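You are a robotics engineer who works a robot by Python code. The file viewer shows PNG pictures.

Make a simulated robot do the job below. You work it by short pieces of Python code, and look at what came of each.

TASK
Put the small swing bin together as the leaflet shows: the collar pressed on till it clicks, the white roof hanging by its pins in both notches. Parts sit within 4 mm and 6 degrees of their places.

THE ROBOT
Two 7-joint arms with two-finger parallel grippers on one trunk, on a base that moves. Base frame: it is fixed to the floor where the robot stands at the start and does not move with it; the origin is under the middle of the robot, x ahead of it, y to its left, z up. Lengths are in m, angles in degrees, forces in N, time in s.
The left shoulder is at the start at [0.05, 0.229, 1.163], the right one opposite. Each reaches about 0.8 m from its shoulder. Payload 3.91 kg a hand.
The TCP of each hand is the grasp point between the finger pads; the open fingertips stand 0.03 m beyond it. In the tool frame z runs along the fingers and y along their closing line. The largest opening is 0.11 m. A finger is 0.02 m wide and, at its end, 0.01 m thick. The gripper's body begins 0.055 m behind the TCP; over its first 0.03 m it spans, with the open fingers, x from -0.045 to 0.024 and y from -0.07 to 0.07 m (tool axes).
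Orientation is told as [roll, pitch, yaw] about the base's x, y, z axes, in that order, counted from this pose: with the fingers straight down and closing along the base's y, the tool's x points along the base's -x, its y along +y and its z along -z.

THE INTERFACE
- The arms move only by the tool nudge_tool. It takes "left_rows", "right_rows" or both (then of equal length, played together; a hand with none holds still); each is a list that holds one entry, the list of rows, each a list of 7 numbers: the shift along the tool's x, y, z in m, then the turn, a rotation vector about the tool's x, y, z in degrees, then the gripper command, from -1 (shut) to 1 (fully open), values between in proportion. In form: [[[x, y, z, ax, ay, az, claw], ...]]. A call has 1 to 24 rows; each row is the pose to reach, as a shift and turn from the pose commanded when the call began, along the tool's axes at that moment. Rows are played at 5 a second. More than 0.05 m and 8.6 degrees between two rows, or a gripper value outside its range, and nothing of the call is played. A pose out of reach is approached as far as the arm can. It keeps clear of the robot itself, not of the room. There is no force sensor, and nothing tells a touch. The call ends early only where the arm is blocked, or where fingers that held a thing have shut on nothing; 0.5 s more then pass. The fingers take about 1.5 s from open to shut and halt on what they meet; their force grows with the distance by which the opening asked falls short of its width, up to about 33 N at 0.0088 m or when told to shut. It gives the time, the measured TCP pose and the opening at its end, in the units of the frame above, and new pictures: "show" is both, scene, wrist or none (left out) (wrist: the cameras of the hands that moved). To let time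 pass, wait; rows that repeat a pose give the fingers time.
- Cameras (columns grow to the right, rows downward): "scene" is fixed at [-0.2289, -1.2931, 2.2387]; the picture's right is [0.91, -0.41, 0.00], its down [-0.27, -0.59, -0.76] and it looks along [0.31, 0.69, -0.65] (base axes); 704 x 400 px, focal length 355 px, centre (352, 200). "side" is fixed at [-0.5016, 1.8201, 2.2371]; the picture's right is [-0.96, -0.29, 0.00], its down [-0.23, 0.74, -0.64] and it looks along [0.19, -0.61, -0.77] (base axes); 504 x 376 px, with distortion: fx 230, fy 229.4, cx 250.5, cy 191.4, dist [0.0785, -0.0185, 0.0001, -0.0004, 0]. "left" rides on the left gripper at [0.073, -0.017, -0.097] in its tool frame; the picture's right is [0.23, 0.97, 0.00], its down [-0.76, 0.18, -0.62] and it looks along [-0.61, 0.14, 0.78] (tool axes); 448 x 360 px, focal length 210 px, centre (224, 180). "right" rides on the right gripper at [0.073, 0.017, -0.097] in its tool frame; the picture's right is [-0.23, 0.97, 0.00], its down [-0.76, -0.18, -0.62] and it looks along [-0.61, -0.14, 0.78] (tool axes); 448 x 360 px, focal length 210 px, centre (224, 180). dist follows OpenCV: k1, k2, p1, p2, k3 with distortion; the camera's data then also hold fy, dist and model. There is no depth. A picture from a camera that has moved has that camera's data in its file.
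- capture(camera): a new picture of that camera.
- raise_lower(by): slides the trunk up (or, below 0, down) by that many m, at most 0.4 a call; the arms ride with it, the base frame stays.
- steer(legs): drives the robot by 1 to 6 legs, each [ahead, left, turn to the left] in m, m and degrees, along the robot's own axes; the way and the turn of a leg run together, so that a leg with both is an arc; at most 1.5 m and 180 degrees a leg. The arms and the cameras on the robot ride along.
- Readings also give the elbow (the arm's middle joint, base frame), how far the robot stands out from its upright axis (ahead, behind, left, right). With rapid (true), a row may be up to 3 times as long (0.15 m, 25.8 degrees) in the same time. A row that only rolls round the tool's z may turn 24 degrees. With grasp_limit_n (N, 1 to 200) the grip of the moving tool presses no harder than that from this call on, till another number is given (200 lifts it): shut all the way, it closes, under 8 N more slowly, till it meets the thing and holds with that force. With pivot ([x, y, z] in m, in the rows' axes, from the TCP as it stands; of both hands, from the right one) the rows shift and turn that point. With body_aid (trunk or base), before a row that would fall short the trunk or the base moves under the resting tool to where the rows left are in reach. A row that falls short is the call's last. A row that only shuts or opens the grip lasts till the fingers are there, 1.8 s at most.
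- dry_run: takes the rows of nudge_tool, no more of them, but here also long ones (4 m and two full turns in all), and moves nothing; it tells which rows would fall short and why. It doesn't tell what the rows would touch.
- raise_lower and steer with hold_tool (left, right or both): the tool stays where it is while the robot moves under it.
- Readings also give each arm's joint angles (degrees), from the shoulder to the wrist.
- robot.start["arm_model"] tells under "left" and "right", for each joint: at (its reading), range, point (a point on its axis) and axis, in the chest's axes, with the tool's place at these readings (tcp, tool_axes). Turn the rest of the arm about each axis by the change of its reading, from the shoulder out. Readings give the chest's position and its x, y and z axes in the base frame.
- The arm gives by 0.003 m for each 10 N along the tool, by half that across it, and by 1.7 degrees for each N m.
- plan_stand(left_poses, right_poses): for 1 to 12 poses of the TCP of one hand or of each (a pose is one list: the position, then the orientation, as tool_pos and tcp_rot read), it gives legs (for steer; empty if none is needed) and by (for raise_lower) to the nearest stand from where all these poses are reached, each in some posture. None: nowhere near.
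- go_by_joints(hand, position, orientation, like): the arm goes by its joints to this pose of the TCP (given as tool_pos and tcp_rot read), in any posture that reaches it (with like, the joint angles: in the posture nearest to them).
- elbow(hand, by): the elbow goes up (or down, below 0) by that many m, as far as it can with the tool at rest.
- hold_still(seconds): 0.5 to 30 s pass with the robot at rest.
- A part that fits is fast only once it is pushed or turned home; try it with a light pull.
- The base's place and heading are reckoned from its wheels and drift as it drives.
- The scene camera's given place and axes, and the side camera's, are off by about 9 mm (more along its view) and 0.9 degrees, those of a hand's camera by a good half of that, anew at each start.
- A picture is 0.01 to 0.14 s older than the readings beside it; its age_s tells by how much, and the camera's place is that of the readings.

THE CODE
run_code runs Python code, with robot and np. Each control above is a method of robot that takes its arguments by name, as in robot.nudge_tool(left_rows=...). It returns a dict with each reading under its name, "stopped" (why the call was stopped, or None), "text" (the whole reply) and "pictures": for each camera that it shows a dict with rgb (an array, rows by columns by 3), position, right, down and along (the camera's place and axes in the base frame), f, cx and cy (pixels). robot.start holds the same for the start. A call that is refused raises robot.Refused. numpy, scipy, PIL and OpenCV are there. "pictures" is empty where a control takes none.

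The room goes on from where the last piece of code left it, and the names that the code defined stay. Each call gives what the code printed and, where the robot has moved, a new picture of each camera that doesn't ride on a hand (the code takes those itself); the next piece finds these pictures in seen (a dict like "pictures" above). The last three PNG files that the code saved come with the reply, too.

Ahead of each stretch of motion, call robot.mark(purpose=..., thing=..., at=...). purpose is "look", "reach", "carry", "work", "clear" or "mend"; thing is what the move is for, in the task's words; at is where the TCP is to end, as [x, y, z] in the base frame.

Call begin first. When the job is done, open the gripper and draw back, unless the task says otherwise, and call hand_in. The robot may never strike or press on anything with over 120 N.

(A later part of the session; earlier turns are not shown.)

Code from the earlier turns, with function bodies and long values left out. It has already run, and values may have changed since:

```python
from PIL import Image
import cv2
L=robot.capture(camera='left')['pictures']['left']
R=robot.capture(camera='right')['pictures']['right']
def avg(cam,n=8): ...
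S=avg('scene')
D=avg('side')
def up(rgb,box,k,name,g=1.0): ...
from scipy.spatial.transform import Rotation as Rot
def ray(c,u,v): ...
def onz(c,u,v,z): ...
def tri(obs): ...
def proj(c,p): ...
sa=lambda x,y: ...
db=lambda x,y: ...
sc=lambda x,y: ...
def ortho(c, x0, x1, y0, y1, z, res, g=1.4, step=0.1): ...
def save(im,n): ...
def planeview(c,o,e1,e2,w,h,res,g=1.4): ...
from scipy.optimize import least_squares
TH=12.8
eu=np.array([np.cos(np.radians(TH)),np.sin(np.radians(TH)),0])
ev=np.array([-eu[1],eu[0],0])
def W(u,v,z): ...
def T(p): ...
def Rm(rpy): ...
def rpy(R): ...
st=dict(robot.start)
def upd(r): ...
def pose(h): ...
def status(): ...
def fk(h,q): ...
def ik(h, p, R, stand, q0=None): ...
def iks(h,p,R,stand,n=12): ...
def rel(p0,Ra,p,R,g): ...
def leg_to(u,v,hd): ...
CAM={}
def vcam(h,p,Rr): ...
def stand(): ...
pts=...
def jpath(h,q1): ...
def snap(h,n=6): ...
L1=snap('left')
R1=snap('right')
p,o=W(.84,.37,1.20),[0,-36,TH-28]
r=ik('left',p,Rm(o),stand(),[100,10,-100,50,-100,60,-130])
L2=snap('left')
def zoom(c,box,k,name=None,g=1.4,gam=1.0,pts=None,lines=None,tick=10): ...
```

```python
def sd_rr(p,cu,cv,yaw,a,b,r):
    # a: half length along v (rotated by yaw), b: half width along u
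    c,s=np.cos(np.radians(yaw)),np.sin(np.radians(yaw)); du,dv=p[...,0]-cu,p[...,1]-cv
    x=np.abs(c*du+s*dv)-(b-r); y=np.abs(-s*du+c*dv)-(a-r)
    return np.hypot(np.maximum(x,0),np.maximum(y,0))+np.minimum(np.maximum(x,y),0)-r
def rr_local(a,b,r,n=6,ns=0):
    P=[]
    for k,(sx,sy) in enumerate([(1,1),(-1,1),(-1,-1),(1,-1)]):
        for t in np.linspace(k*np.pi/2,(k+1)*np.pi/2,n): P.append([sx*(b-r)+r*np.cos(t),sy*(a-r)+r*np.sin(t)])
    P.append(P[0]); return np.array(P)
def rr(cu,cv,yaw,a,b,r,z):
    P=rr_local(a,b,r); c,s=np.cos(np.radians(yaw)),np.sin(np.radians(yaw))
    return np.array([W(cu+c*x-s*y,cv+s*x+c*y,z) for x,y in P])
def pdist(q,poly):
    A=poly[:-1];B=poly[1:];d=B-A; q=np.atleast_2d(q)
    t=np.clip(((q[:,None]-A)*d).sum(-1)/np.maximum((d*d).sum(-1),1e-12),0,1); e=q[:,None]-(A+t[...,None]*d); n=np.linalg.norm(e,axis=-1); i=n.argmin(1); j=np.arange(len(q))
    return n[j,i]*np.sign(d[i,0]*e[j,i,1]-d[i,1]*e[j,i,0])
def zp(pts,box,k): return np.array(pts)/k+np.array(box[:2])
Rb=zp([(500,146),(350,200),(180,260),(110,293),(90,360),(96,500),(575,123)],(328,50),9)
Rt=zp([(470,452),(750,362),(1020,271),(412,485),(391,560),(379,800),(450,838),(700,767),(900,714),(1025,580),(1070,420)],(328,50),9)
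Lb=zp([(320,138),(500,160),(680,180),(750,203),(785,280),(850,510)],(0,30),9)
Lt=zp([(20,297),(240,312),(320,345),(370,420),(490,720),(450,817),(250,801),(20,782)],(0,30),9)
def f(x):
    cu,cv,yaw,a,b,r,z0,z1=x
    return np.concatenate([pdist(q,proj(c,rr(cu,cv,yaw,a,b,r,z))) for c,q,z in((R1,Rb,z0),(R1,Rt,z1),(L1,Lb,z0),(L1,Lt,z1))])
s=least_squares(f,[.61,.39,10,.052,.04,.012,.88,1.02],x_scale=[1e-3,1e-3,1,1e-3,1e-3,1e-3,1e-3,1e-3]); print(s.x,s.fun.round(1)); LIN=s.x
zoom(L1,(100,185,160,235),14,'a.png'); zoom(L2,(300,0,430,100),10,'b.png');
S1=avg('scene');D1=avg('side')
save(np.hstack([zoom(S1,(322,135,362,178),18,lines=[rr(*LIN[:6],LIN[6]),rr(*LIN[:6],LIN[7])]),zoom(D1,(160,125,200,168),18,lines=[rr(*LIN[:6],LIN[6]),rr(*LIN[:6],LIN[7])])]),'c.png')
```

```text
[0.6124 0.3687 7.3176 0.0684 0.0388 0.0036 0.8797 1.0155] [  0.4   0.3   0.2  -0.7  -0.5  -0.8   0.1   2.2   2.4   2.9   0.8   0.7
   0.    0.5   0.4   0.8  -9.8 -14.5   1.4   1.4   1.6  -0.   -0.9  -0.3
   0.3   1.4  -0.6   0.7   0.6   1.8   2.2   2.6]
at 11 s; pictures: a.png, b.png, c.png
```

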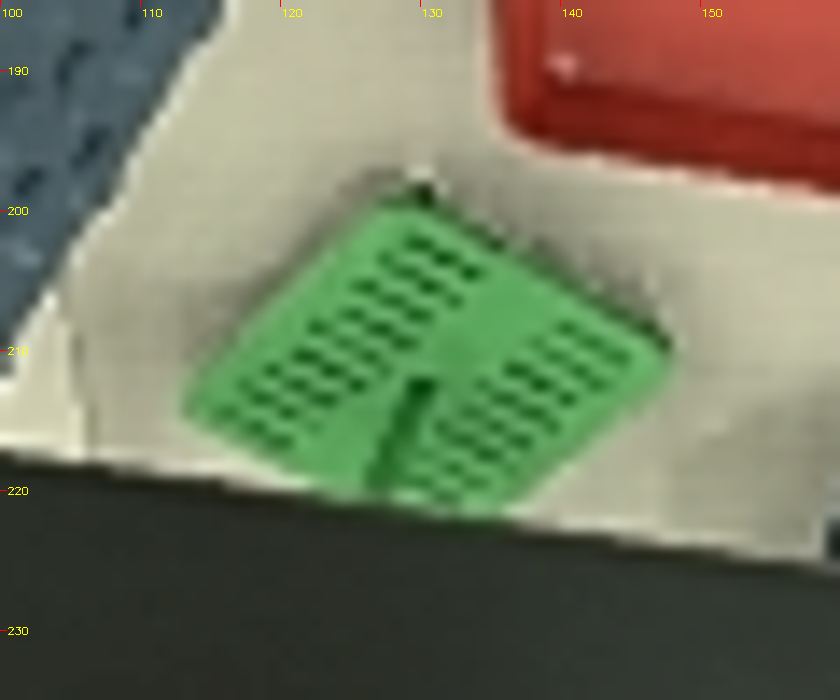

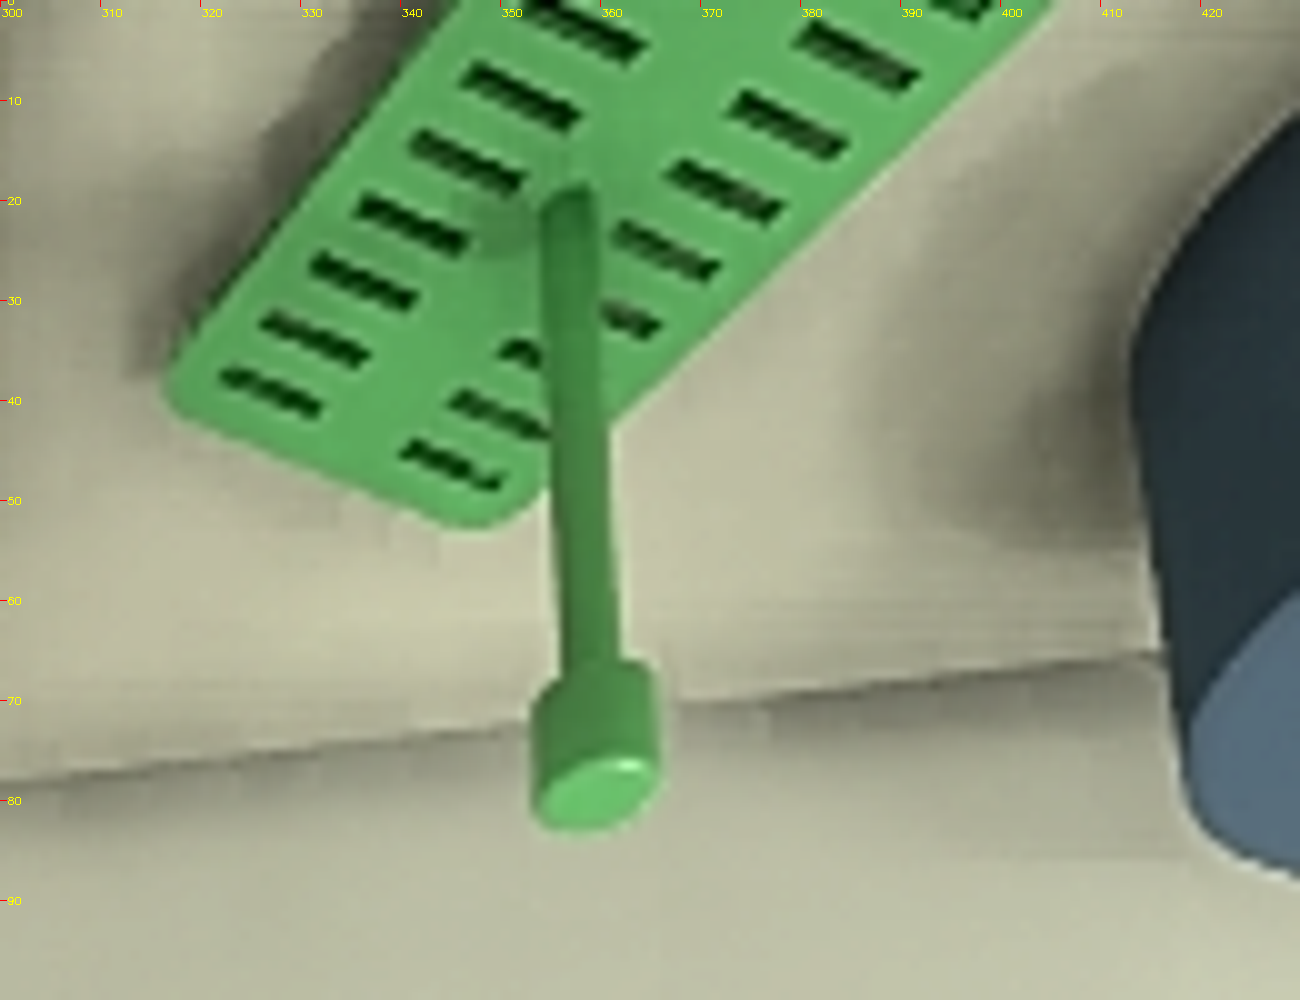

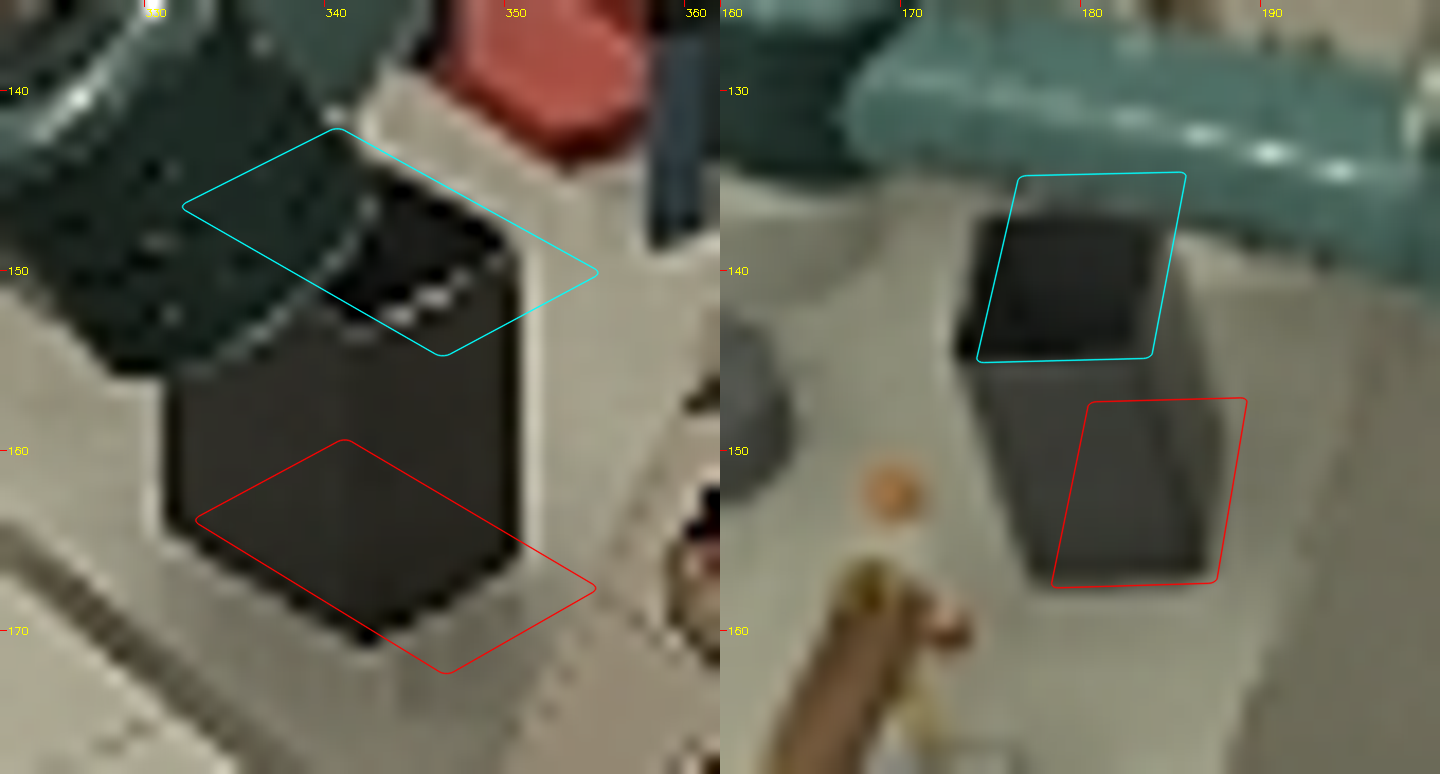

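```python
def bp(c,q,z): return T(np.array([onz(c,u,v,z) for u,v in np.atleast_2d(q)]))
def f(x):
    cu,cv,yaw,a,b,r,z0,z1=x
    return np.concatenate([sd_rr(bp(c,q,z),cu,cv,yaw,a,b,r)*1000 for c,q,z in((R1,Rb,z0),(R1,Rt,z1),(L1,Lb,z0),(L1,Lt,z1))])
s=least_squares(f,[.61,.39,10,.052,.04,.012,.88,1.02],x_scale=[1e-3,1e-3,1,1e-3,1e-3,1e-3,1e-3,1e-3]); print(s.x,s.fun.round(1)); LIN=s.x
p=tri([(L1,130.2,212.4),(L2,356.6,20.3)]); print(T(p[0]),p[1])
p=tri([(L1,118,215.3),(L2,327.1,39.2)]); print(T(p[0]),p[1])
for z in(0.885,0.89):
    print(bp(L2,[(356.6,20.3),(327.1,39.2),(345,46.4),(358.5,2.7),(385.7,5.8),(317,37),(347,0),(405,0),(361,42.5),(319,42),(343,52)],z))
    print(bp(L1,[(130.2,212.4),(113,214),(128.5,198.7),(148,210.5),(136,221.5)],z))
for z in(1.0,1.01,1.02): print(bp(L2,[(359.6,79.4),(359.3,68.5)],z))
```

```text
[0.6031 0.3693 5.0056 0.0784 0.0368 0.0061 0.9015 1.0308] [  2.9   1.3  -0.2  -2.1   0.   -1.9   2.8   2.7   4.5   6.9   2.4   2.1
  -0.9   2.8   0.9   0.2 -21.9 -22.3  -0.9   0.4   2.2   0.1  -2.4   0.5
  -1.1   1.6  -0.6   0.1   2.    3.9   5.9   8.2]
[1.0189 0.4941 0.8709] [0.0004, 0.0004]
[1.043  0.4544 0.8717] [0.0003, 0.0003]
[[1.0073 0.4906 0.885 ]
 [1.0319 0.4529 0.885 ]
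 [1.0516 0.4839 0.885 ]
 [0.9811 0.4865 0.885 ]
 [0.9931 0.5234 0.885 ]
 [1.0247 0.4363 0.885 ]
 [0.9741 0.4705 0.885 ]
 [0.9901 0.5447 0.885 ]
 [1.0484 0.5072 0.885 ]
 [1.0349 0.4405 0.885 ]
 [1.0628 0.483  0.885 ]]
[[1.0024 0.4996 0.885 ]
 [1.0232 0.4452 0.885 ]
 [0.9407 0.4968 0.885 ]
 [0.98   0.555  0.885 ]
 [1.0439 0.5168 0.885 ]]
[[1.0033 0.4894 0.89  ]
 [1.0276 0.4522 0.89  ]
 [1.047  0.4828 0.89  ]
 [0.9775 0.4854 0.89  ]
 [0.9894 0.5217 0.89  ]
 [1.0205 0.4359 0.89  ]
 [0.9706 0.4696 0.89  ]
 [0.9864 0.5428 0.89  ]
 [1.0439 0.5058 0.89  ]
 [1.0305 0.4401 0.89  ]
 [1.0581 0.482  0.89  ]]
[[0.9963 0.5015 0.89  ]
 [1.0169 0.4477 0.89  ]
 [0.9354 0.4987 0.89  ]
 [0.9742 0.5563 0.89  ]
 [1.0374 0.5185 0.89  ]]
[[1.0028 0.4886 1.    ]
 [0.9829 0.4832 1.    ]]
[[0.9912 0.4853 1.01  ]
 [0.9722 0.4801 1.01  ]]
[[0.9796 0.4819 1.02  ]
 [0.9614 0.4769 1.02  ]]
at 11 s; pictures: none, as the robot has not moved
```

```python
for c in(R1,L1,L2): print(T(c['position']),T(c['tp']),c['tR'].T@(c['position']-c['tp']),c['tR'].T@c['along'],c['tR'].T@c['right'])
print(bp(R1,Rb,.87));print(bp(L1,Lb,.87));print(bp(R1,Rt,1.0));print(bp(L1,Lt,1.0))
```

```text
[0.415  0.0875 1.356 ] [0.4888 0.0703 1.2602] [ 0.0736  0.0174 -0.096 ] [-0.6072 -0.1392  0.7822] [-0.2254  0.9743 -0.0016]
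[0.4445 0.675  1.3468] [0.5177 0.6914 1.251 ] [ 0.0734 -0.016  -0.0958] [-0.6072  0.1432  0.7815] [ 0.2271  0.9738 -0.002 ]
[0.7297 0.4089 1.2357] [0.8406 0.3689 1.1995] [ 0.073  -0.0162 -0.0981] [-0.6037  0.1414  0.7846] [ 0.2276  0.9738 -0.0001]
[[0.5735 0.3902 0.87  ]
 [0.5779 0.3588 0.87  ]
 [0.5827 0.3218 0.87  ]
 [0.5868 0.3064 0.87  ]
 [0.6018 0.3034 0.87  ]
 [0.6382 0.3086 0.87  ]
 [0.5722 0.4058 0.87  ]]
[[0.577  0.3344 0.87  ]
 [0.5723 0.3708 0.87  ]
 [0.5672 0.4077 0.87  ]
 [0.5683 0.4216 0.87  ]
 [0.5822 0.4266 0.87  ]
 [0.6302 0.4339 0.87  ]]
[[0.5845 0.316  1.    ]
 [0.5786 0.3615 1.    ]
 [0.5724 0.4027 1.    ]
 [0.5887 0.3069 1.    ]
 [0.6031 0.306  1.    ]
 [0.6572 0.314  1.    ]
 [0.6701 0.3305 1.    ]
 [0.6639 0.3771 1.    ]
 [0.66   0.413  1.    ]
 [0.6346 0.4263 1.    ]
 [0.6028 0.422  1.    ]]
[[0.5764 0.3731 1.    ]
 [0.5704 0.4071 1.    ]
 [0.5727 0.4183 1.    ]
 [0.5833 0.423  1.    ]
 [0.6342 0.4296 1.    ]
 [0.6565 0.4173 1.    ]
 [0.6619 0.3811 1.    ]
 [0.668  0.34   1.    ]]
at 11 s; pictures: none, as the robot has not moved
```

```python
s=least_squares(f,[.621,.368,7.5,.058,.044,.012,.87,1.0],x_scale=[1e-3,1e-3,1,1e-3,1e-3,1e-3,1e-3,1e-3]); print(s.x,s.fun.round(1)); LIN=s.x
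for z in(0.872,0.878):
    print(bp(L2,[(356.6,20.3),(327.1,39.2),(345,46.4),(358.5,2.7),(385.7,5.8),(317,37),(347,0),(405,0),(361,42.5),(319,42),(343,52)],z))
    print(bp(L1,[(130.2,212.4),(113,214),(128.5,198.7),(148,210.5),(136,221.5)],z))
zoom(S,(528,215,598,290),15,'a.png',1.6);
zoom(R1,(0,225,70,315),12,'b.png',2.0);
zoom(R1,(65,125,125,185),16,'c.png',1.6);
```

```text
[0.6213 0.3684 7.9186 0.0582 0.0436 0.0093 0.8629 0.9987] [-2.1 -2.2 -1.9 -1.9  0.7  0.5 -3.1 -0.7 -1.1 -0.6 -0.4  0.4 -0.1  0.5
  0.7  1.9 -1.7 -1.5  3.7  3.3  3.3  2.6  0.9  1.5 -0.1  1.1 -0.3  0.
 -0.5 -1.4 -1.  -0.7]
[[1.0176 0.4936 0.872 ]
 [1.0431 0.4545 0.872 ]
 [1.0635 0.4867 0.872 ]
 [0.9904 0.4894 0.872 ]
 [1.0029 0.5276 0.872 ]
 [1.0356 0.4373 0.872 ]
 [0.9831 0.4728 0.872 ]
 [0.9997 0.5498 0.872 ]
 [1.0602 0.5108 0.872 ]
 [1.0462 0.4417 0.872 ]
 [1.0751 0.4858 0.872 ]]
[[1.0181 0.4946 0.872 ]
 [1.0395 0.4388 0.872 ]
 [0.9547 0.4918 0.872 ]
 [0.9951 0.5516 0.872 ]
 [1.0608 0.5123 0.872 ]]
[[1.0128 0.4922 0.878 ]
 [1.038  0.4537 0.878 ]
 [1.058  0.4854 0.878 ]
 [0.9861 0.4881 0.878 ]
 [0.9984 0.5256 0.878 ]
 [1.0306 0.4369 0.878 ]
 [0.9789 0.4717 0.878 ]
 [0.9953 0.5474 0.878 ]
 [1.0548 0.5092 0.878 ]
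 [1.041  0.4412 0.878 ]
 [1.0694 0.4845 0.878 ]]
[[1.0108 0.4969 0.878 ]
 [1.032  0.4418 0.878 ]
 [0.9483 0.4941 0.878 ]
 [0.9881 0.5532 0.878 ]
 [1.053  0.5144 0.878 ]]
at 11 s; pictures: a.png, b.png, c.png
```

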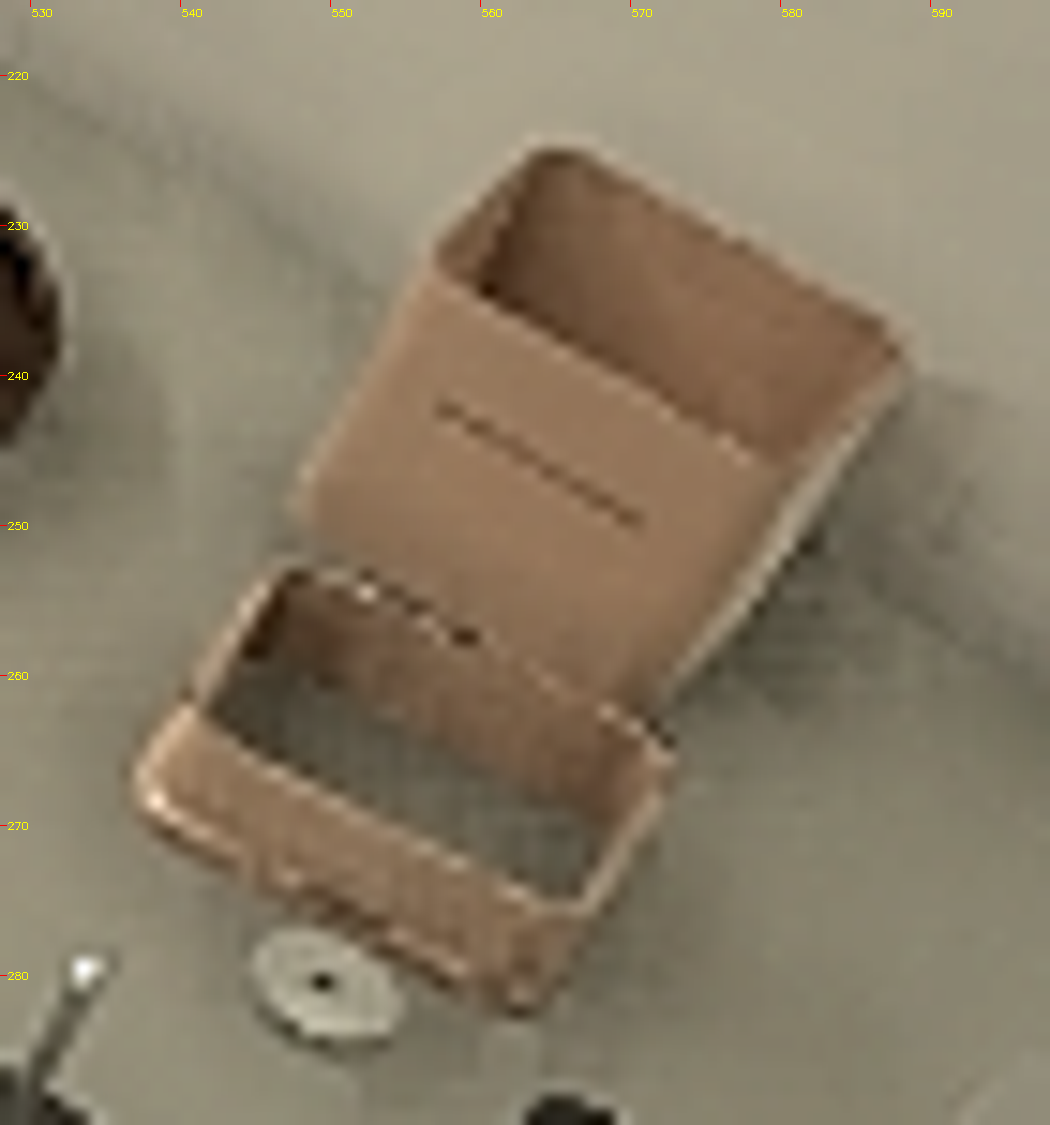

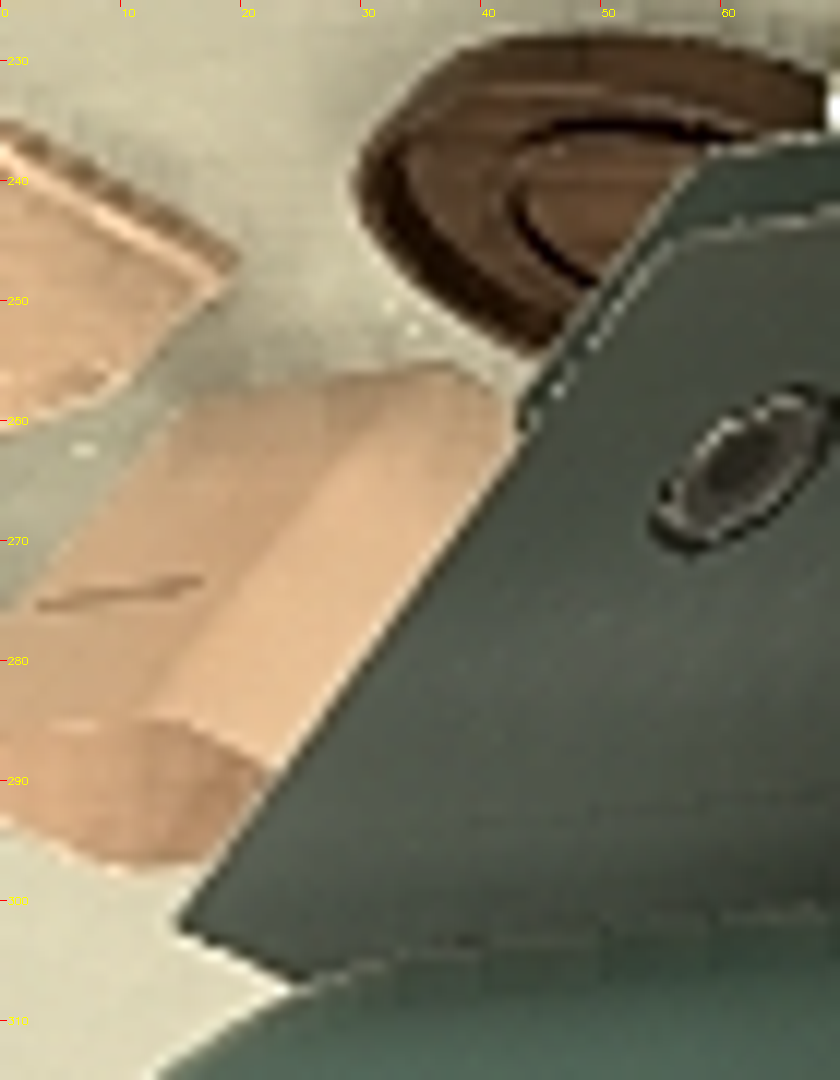

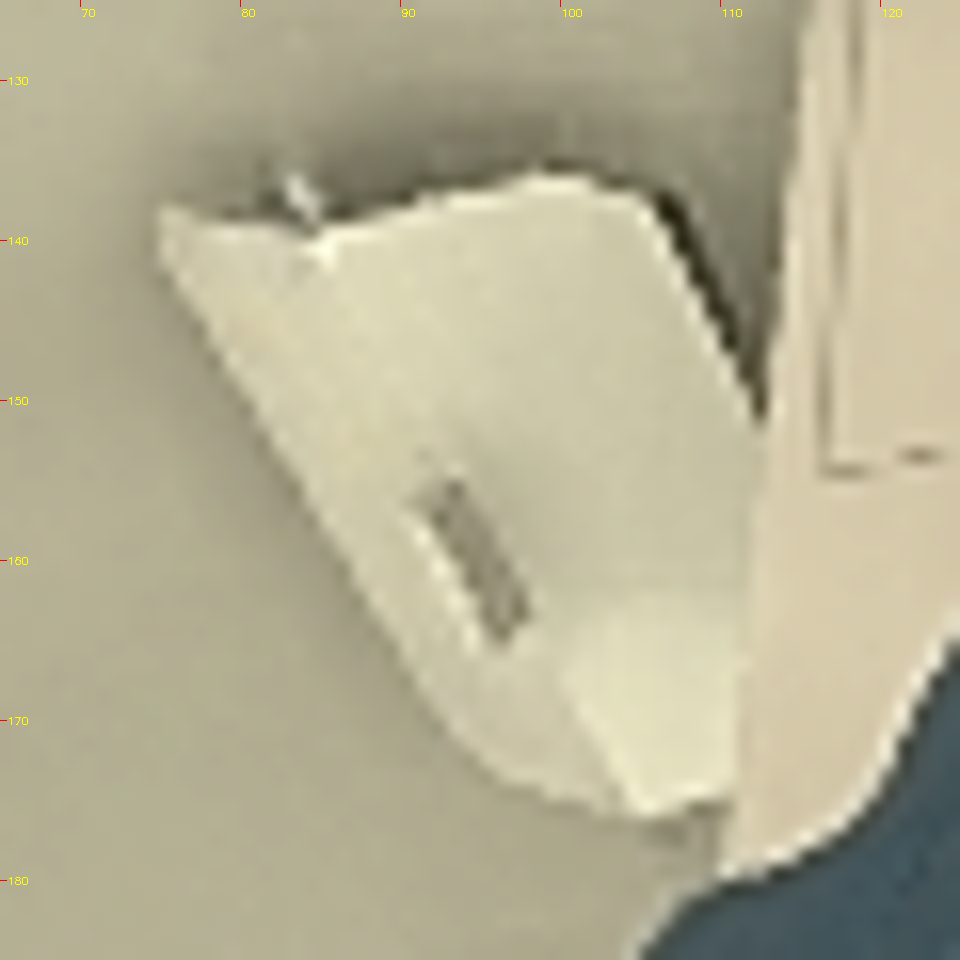

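```python
print('front R1',bp(R1,[(2,135),(150,101),(300,65),(445,31)],0.865))
print('front L1',bp(L1,[(5,9),(150,46),(279,81)],0.865))
print('back L2',bp(L2,[(300,78.7),(415,65)],0.865))
def tl(c,u,v,axis,val):
    o,d=ray(c,u,v); o=c['tR'].T@(o-c['tp']); d=c['tR'].T@d; return o+d*(val-o[axis])/d[axis]
print(tl(L1,33,210,2,-0.055),tl(L1,402,259,2,-0.055))
print(tl(L1,139,120,2,0.03),tl(L1,140,146,2,0.03),tl(L1,305,156,2,0.03),tl(L1,296,175,2,0.03))
def orthoT(c,u0,u1,v0,v1,z,res,g=1.4,step=0.05,gam=1.0):
    im=planeview(c,W(u1,v1,z),-ev,-eu,v1-v0,u1-u0,res,g); im=((im/255.)**gam*255).astype(np.uint8); ov=im.copy()
    us=np.arange(np.ceil(u0/step)*step,u1,step); vs=np.arange(np.ceil(v0/step)*step,v1,step)
    for x in us: r=int(round((u1-x)/res)); cv2.line(ov,(0,r),(im.shape[1],r),(255,255,0),1)
    for y in vs: r=int(round((v1-y)/res)); cv2.line(ov,(r,0),(r,im.shape[0]),(255,255,0),1)
    im=cv2.addWeighted(im,0.75,ov,0.25,0)
    for x in us: cv2.putText(im,'%.2f'%x,(0,int(round((u1-x)/res))),0,0.4,(0,0,255),1)
    for y in vs: cv2.putText(im,'%.2f'%y,(int(round((v1-y)/res)),12),0,0.4,(0,0,255),1)
    return im
save(orthoT(S,0.45,1.3,-1.42,-0.2,0.875,0.0009,1.6),'a.png')
save(orthoT(S,0.85,1.2,-1.1,-0.7,0.993,0.0005,1.6),'b.png')
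zoom(L1,(0,90,448,300),3.5,'c.png',1.8,0.7,tick=20);
```

```text
front R1 [[ 0.5281 -0.5203  0.865 ]
 [ 0.5329 -0.114   0.865 ]
 [ 0.534   0.223   0.865 ]
 [ 0.5362  0.4934  0.865 ]]
front L1 [[0.5307 0.295  0.865 ]
 [0.5275 0.547  0.865 ]
 [0.5279 0.8159 0.865 ]]
back L2 [[1.1383 0.4126 0.865 ]
 [1.1351 0.6206 0.865 ]]
[ 0.0191 -0.0582 -0.055 ] [ 0.0209  0.0615 -0.055 ]
[ 0.0103 -0.0555  0.03  ] [-0.0085 -0.0552  0.03  ] [0.0095 0.0576 0.03  ] [-0.0074  0.0588  0.03  ]
at 11 s; pictures: a.png, b.png, c.png
```

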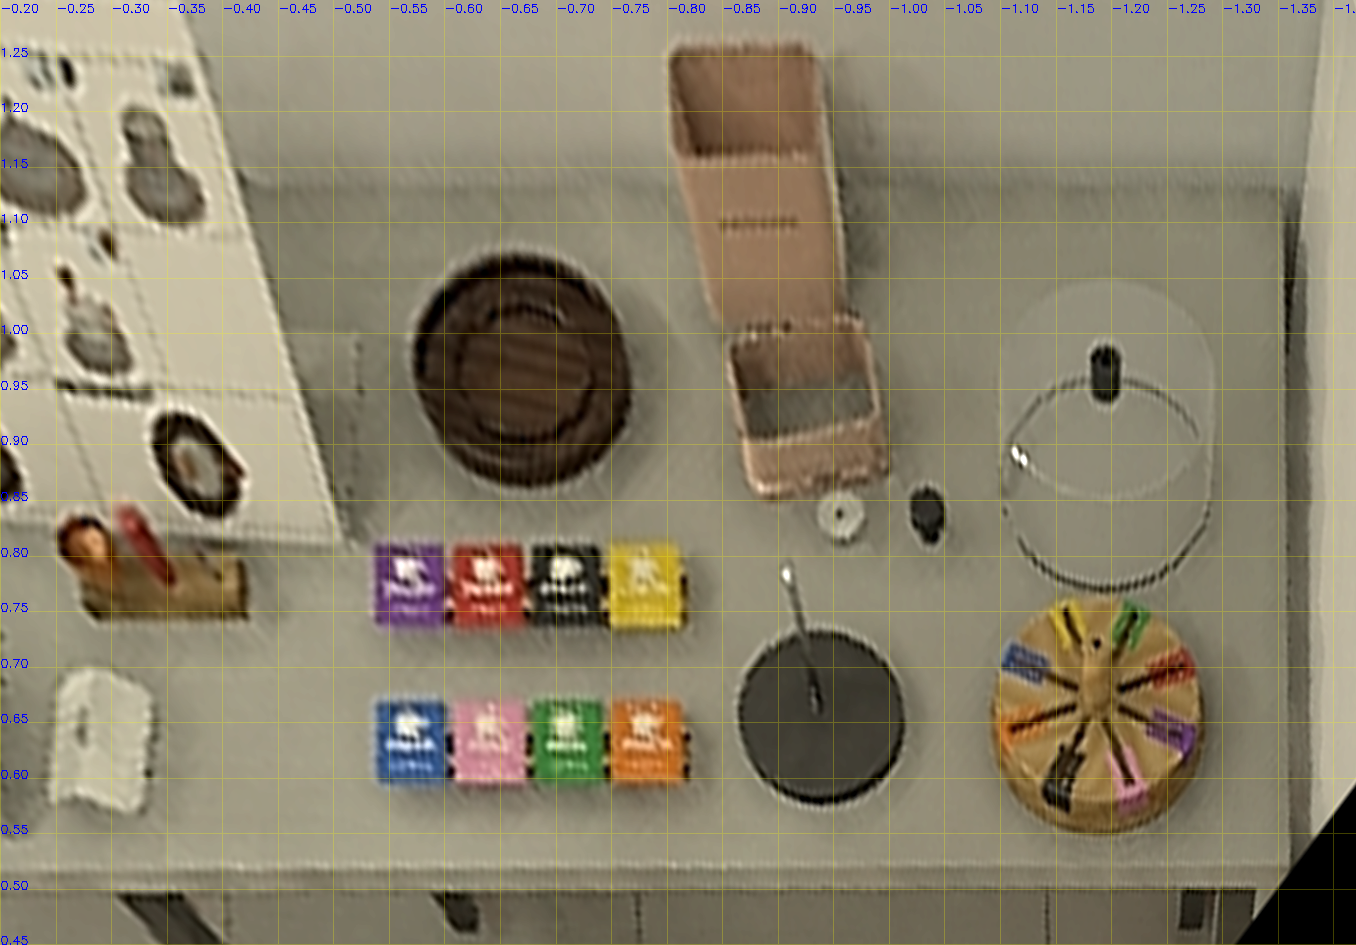

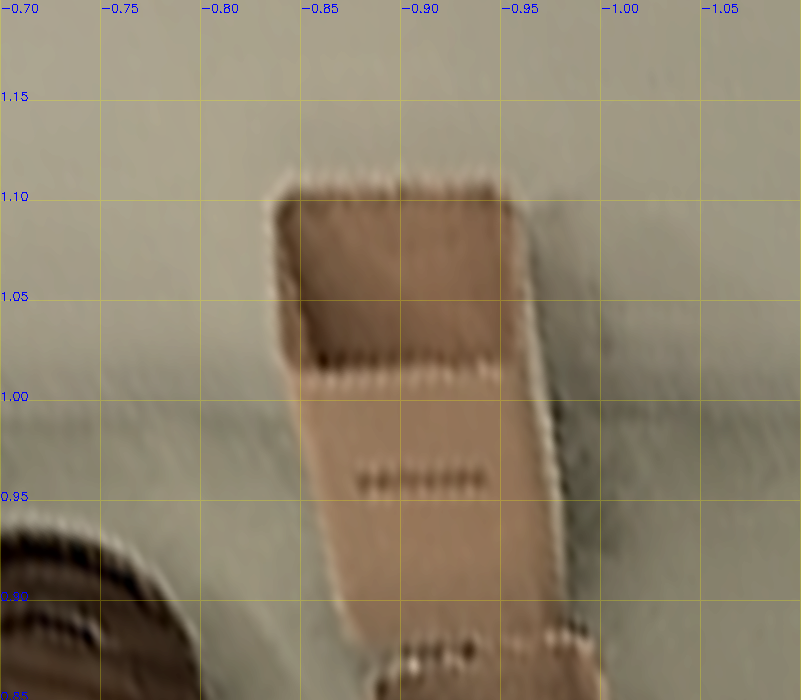

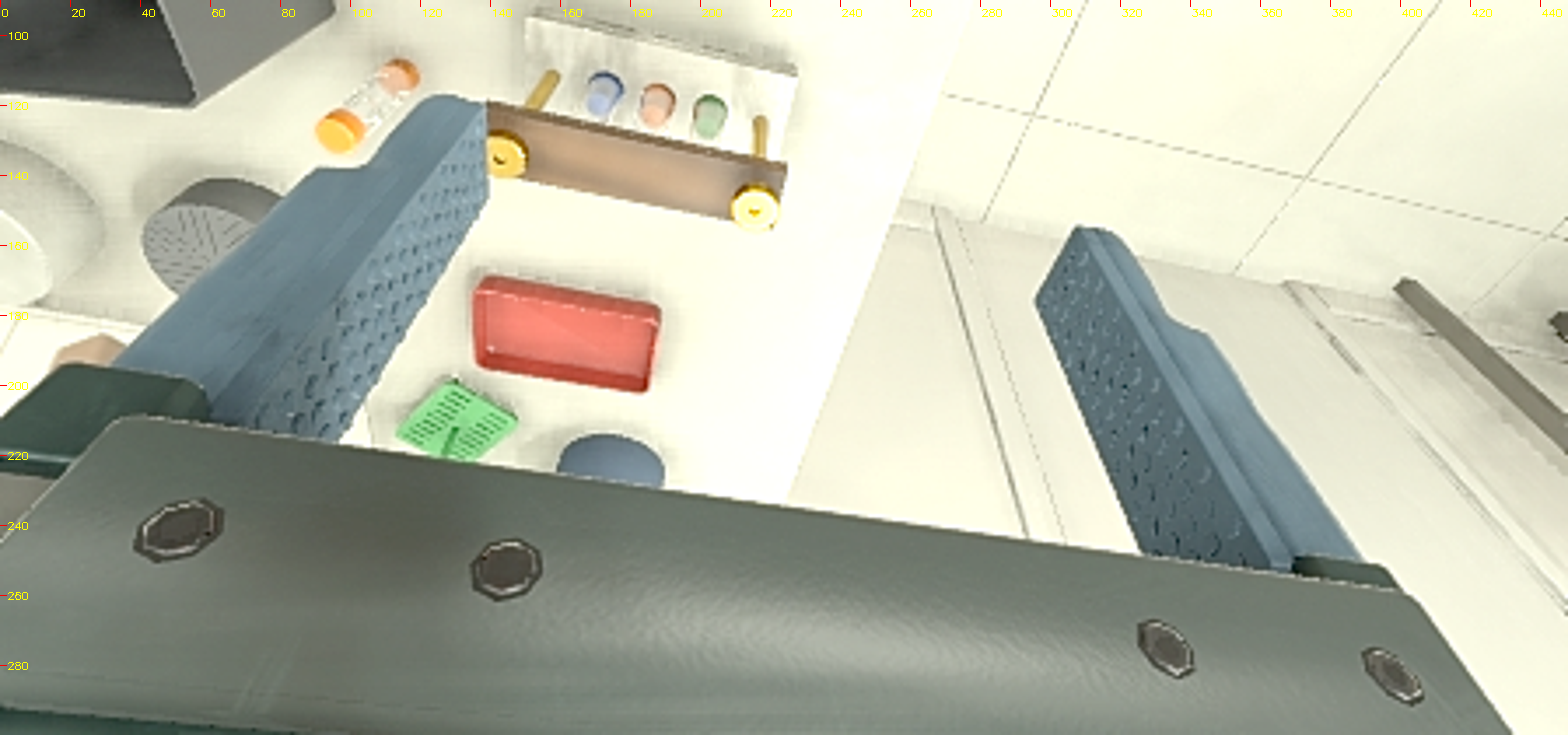

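```python
save(np.hstack([zoom(S1,(305,55,370,100),12,g=1.0),zoom(D1,(20,145,80,255),4.91,g=1.2)[:540]]),'a.png')
save(np.hstack([zoom(S1,(245,150,325,295),7,g=1.8),zoom(D1,(200,140,262,232),11.04,g=1.8)[:1015]]),'b.png')
```

```text
at 11 s; pictures: a.png, b.png
```

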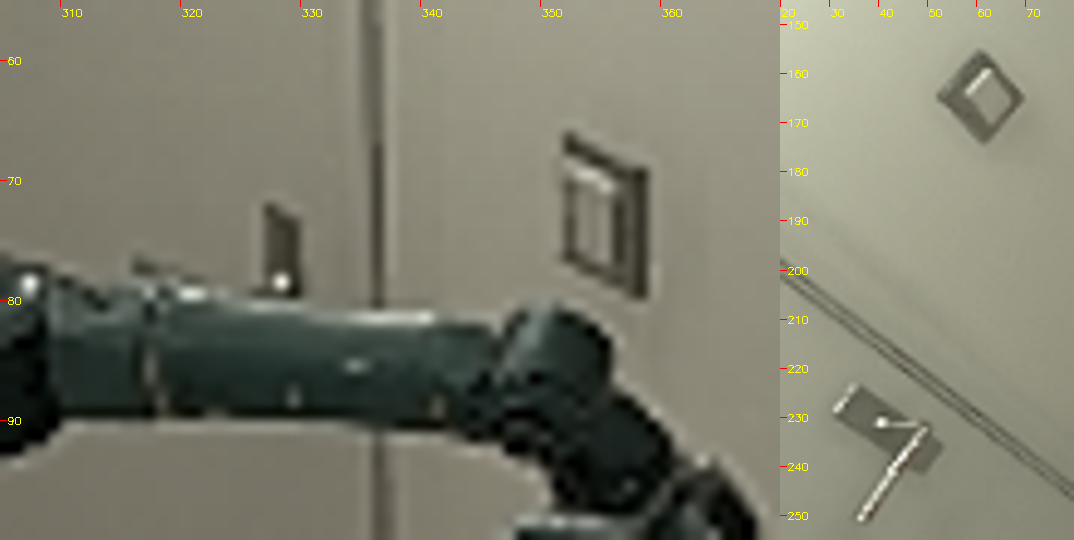

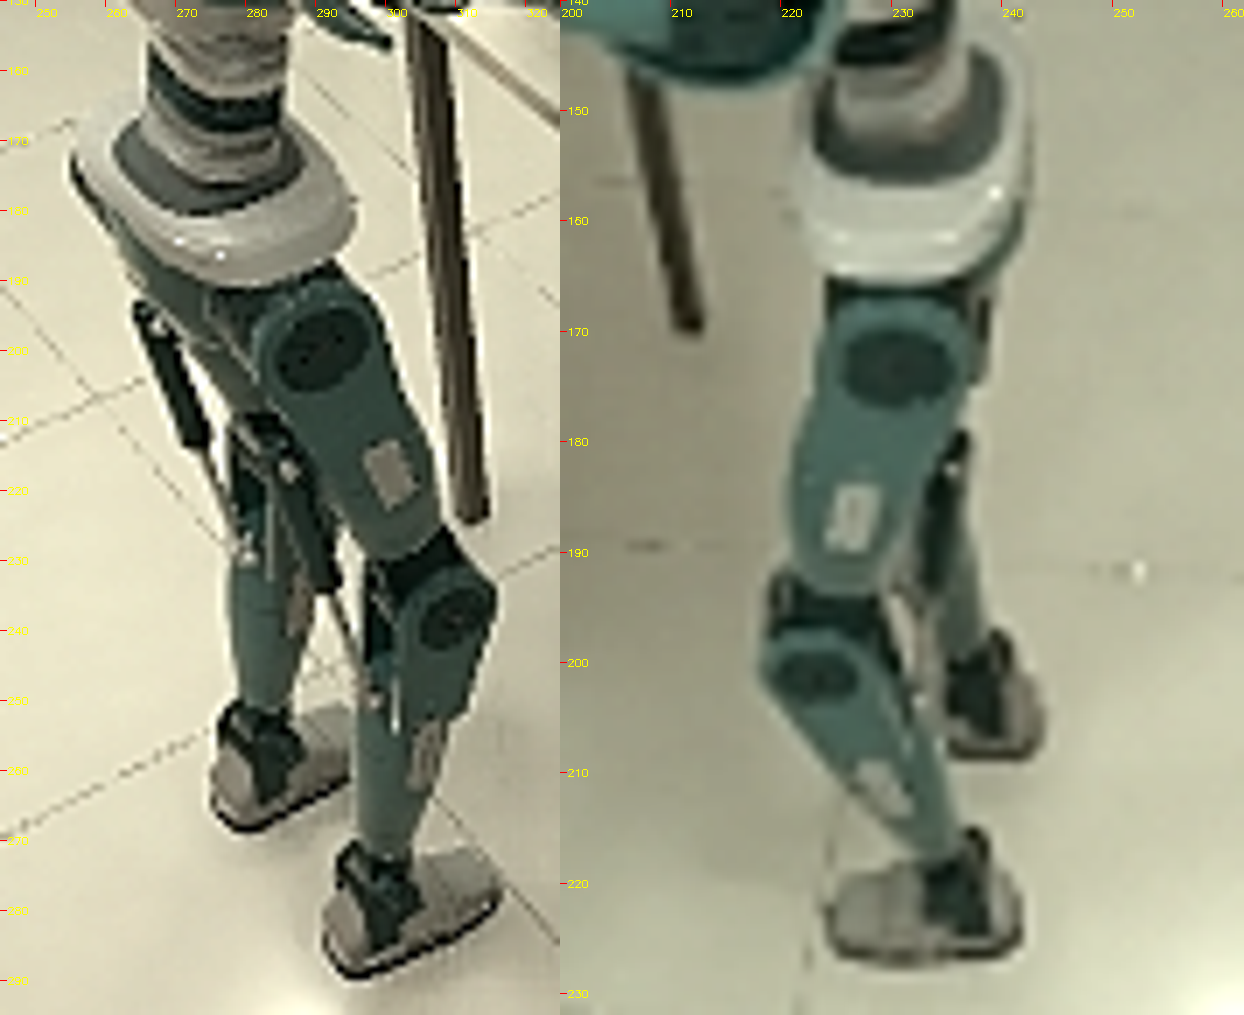

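```python
for a,b in [((359,68.8),(60.6,155.3)),((352.5,65.5),(51.7,164.6))]:
    p=tri([(S1,*a),(D1,*b)]); print('switch',T(p[0]),p[1])
print('table back-left corner',bp(D,[(97.3,189)],0.875),bp(D,[(179.2,193.8)],0.875),bp(S,[(360,116.5)],0.875))
def onv(c,u,v,val):
    o,d=ray(c,u,v); o=T(o);d=T(d); return o+d*(val-o[1])/d[1]
b0=np.array([.206,.419,0])
for n,q,dv in[('pelvis front L',(222,160),.12),('pelvis front mid',(222,150),0),('pelvis back',(243,155),0.05),('hipL',(230.7,173.4),.16),('knee',(218,200),.16),('toe',(224,223),.125),('heel',(242,224),.125)]:
    print(n,onv(D1,*q,.419+.02+dv)-b0)
for dv in(-.14,-.16,-.18): print('hipR',onv(S1,290.5,199.5,.419+.02+dv)-b0)
print(bp(S1,[(316.5,277),(293,286),(277,265)],0.02)-b0)
print(bp(D1,[(224,223),(242,224),(244,206)],0.02)-b0)
```

```text
switch [1.1346 0.8841 1.2566] [0.0017, 0.0017]
switch [1.1356 0.9662 1.2575] [0.0019, 0.0019]
table back-left corner [[1.1447 0.8286 0.875 ]] [[0.531  0.8307 0.875 ]] [[1.13   0.8584 0.875 ]]
pelvis front L [0.0306 0.14   0.991 ]
pelvis front mid [0.0488 0.02   0.9898]
pelvis back [-0.129   0.07    0.9918]
hipL [-0.0362  0.18    0.8856]
knee [0.1085 0.18   0.5145]
toe [0.0981 0.145  0.0504]
heel [-0.1013  0.145   0.0526]
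hipR [-0.0391 -0.12    0.8618]
hipR [-0.0481 -0.14    0.8801]
hipR [-0.057  -0.16    0.8983]
[[ 0.0793 -0.121   0.02  ]
 [-0.1061 -0.085   0.02  ]
 [-0.1075  0.1656  0.02  ]]
[[ 0.1035  0.1267  0.02  ]
 [-0.0985  0.1253  0.02  ]
 [-0.0981 -0.123   0.02  ]]
at 11 s; pictures: none, as the robot has not moved
```

```python
p,o=W(.88,.50,1.12),[0,30,TH-33.5+180]
q0=list(st['left_joint angles']); q0[6]+=175
r=ik('left',p,Rm(o),stand(),q0); print(r); jpath('left',r[0])
p2,o2=W(.622,.36,1.10),[0,0,TH+7.9-90]
r2=ik('right',p2,Rm(o2),stand(),[95,15,-100,100,-100,80,0]); print(r2); jpath('right',r2[0])
p3=W(.60,.33,1.20)
r3=ik('right',p3,Rm(o2),stand(),[110,15,-100,100,-80,80,0]); print(r3); jpath('right',r3[0])
```

```text
(array([ 92.,  17., -93.,  56., -90.,  60.,   6.]), 0.0, 0.558, array([0.5531, 0.7229, 1.2851]))
[0.842  0.3711 1.1995] [  0. -36. -15.] [0.5558 0.6572 1.3345]
[0.8507 0.392  1.1864] [-19. -30.  19.] [0.557  0.6685 1.326 ]
[0.8584 0.4133 1.1727] [-30. -16.  48.] [0.5574 0.6798 1.3174]
[0.8649 0.435  1.1585] [-32.  -0.  72.] [0.5572 0.691  1.3087]
[0.8704 0.4572 1.1438] [-28.  15.  98.] [0.5564 0.7022 1.3001]
[0.8747 0.4798 1.1287] [-16.  26. 127.] [0.5549 0.7132 1.2915]
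[0.8779 0.5027 1.1133] [ -0.  29. 160.] [0.5528 0.7243 1.283 ]
(array([ 96.,  27., -95., 105., -85.,  87., -20.]), 0.0, 0.404, array([0.5398, 0.0712, 1.3043]))
[0.4903 0.0713 1.2594] [-0. -0. 13.] [ 0.2429 -0.0919  1.3986]
[0.5149 0.0649 1.2178] [ 13.   4. -10.] [ 0.2538 -0.1147  1.3218]
[0.5493 0.0977 1.1752] [ 18.  15. -26.] [ 0.2978 -0.1151  1.2572]
[0.583  0.1632 1.1441] [ 14.  24. -38.] [ 0.3645 -0.0935  1.2193]
[0.6041 0.2435 1.125 ] [  4.  25. -49.] [ 0.438  -0.0524  1.2161]
[0.6117 0.3153 1.1099] [ -3.  16. -59.] [0.5012 0.0043 1.2465]
[0.6197 0.3591 1.0947] [ -1.  -0. -69.] [0.5403 0.0717 1.3018]
(array([113.,  33., -95., 108., -69.,  91., -22.]), 0.0, 0.389, array([0.5077, 0.0442, 1.3779]))
[0.4903 0.0713 1.2594] [-0. -0. 13.] [ 0.2429 -0.0919  1.3986]
[0.5078 0.0696 1.2325] [14.  3. -9.] [ 0.2486 -0.1139  1.3261]
[0.5374 0.1026 1.2094] [ 21.  14. -23.] [ 0.2912 -0.1163  1.2683]
[0.5673 0.1626 1.1998] [ 19.  24. -33.] [ 0.3577 -0.0994  1.2422]
[0.586  0.2332 1.2007] [  9.  26. -44.] [ 0.4285 -0.0651  1.2555]
[0.5933 0.2943 1.2024] [ -0.  17. -56.] [ 0.4832 -0.0166  1.305 ]
[0.6019 0.3282 1.2022] [ -0.   0. -70.] [0.5066 0.0423 1.3779]
at 11 s; pictures: none, as the robot has not moved
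```

```python
robot.mark(purpose='reach',thing='green drain insert',at=W(1.018,.494,1.01).tolist())
upd(robot.go_by_joints(hand='left',position=p.tolist(),orientation=o,like=r[0].tolist()))
p3=W(.605,.345,1.16); r3=ik('right',p3,Rm(o2),stand(),[110,15,-100,100,-80,80,0])
robot.mark(purpose='reach',thing='dark liner',at=W(.621,.368,1.012).tolist())
upd(robot.go_by_joints(hand='right',position=p3.tolist(),orientation=o2,like=r3[0].tolist())); status()
L3=snap('left'); R3=snap('right')
zoom(L3,(0,0,448,280),3,'a.png',tick=20); zoom(R3,(0,0,448,280),3,'b.png',1.5,0.7,tick=20,lines=[rr(*LIN[:6],LIN[7])]);
```

```text
t 18.6 stopped None base [0.1079, 0.4545, 13.3] [0.2059 0.4193] chest [0.1051, 0.4552, 1.274] out [0.734, 0.295, 0.361, 0.424]
left uvz [0.88   0.5009 1.1201] [0.0, 29.8, 159.2] w 0.11 q [91.6, 16.6, -91.1, 54.9, -90.9, 60.6, 4.9] elb [0.5525 0.72   1.28  ]
right uvz [0.6047 0.3446 1.1589] [-0.2, -0.1, -69.2] w 0.11 q [108.0, 29.7, -96.8, 107.9, -74.4, 87.5, -20.6] elb [0.5182 0.0581 1.3591]
at 19 s; pictures: scene, side, a.png, b.png
```

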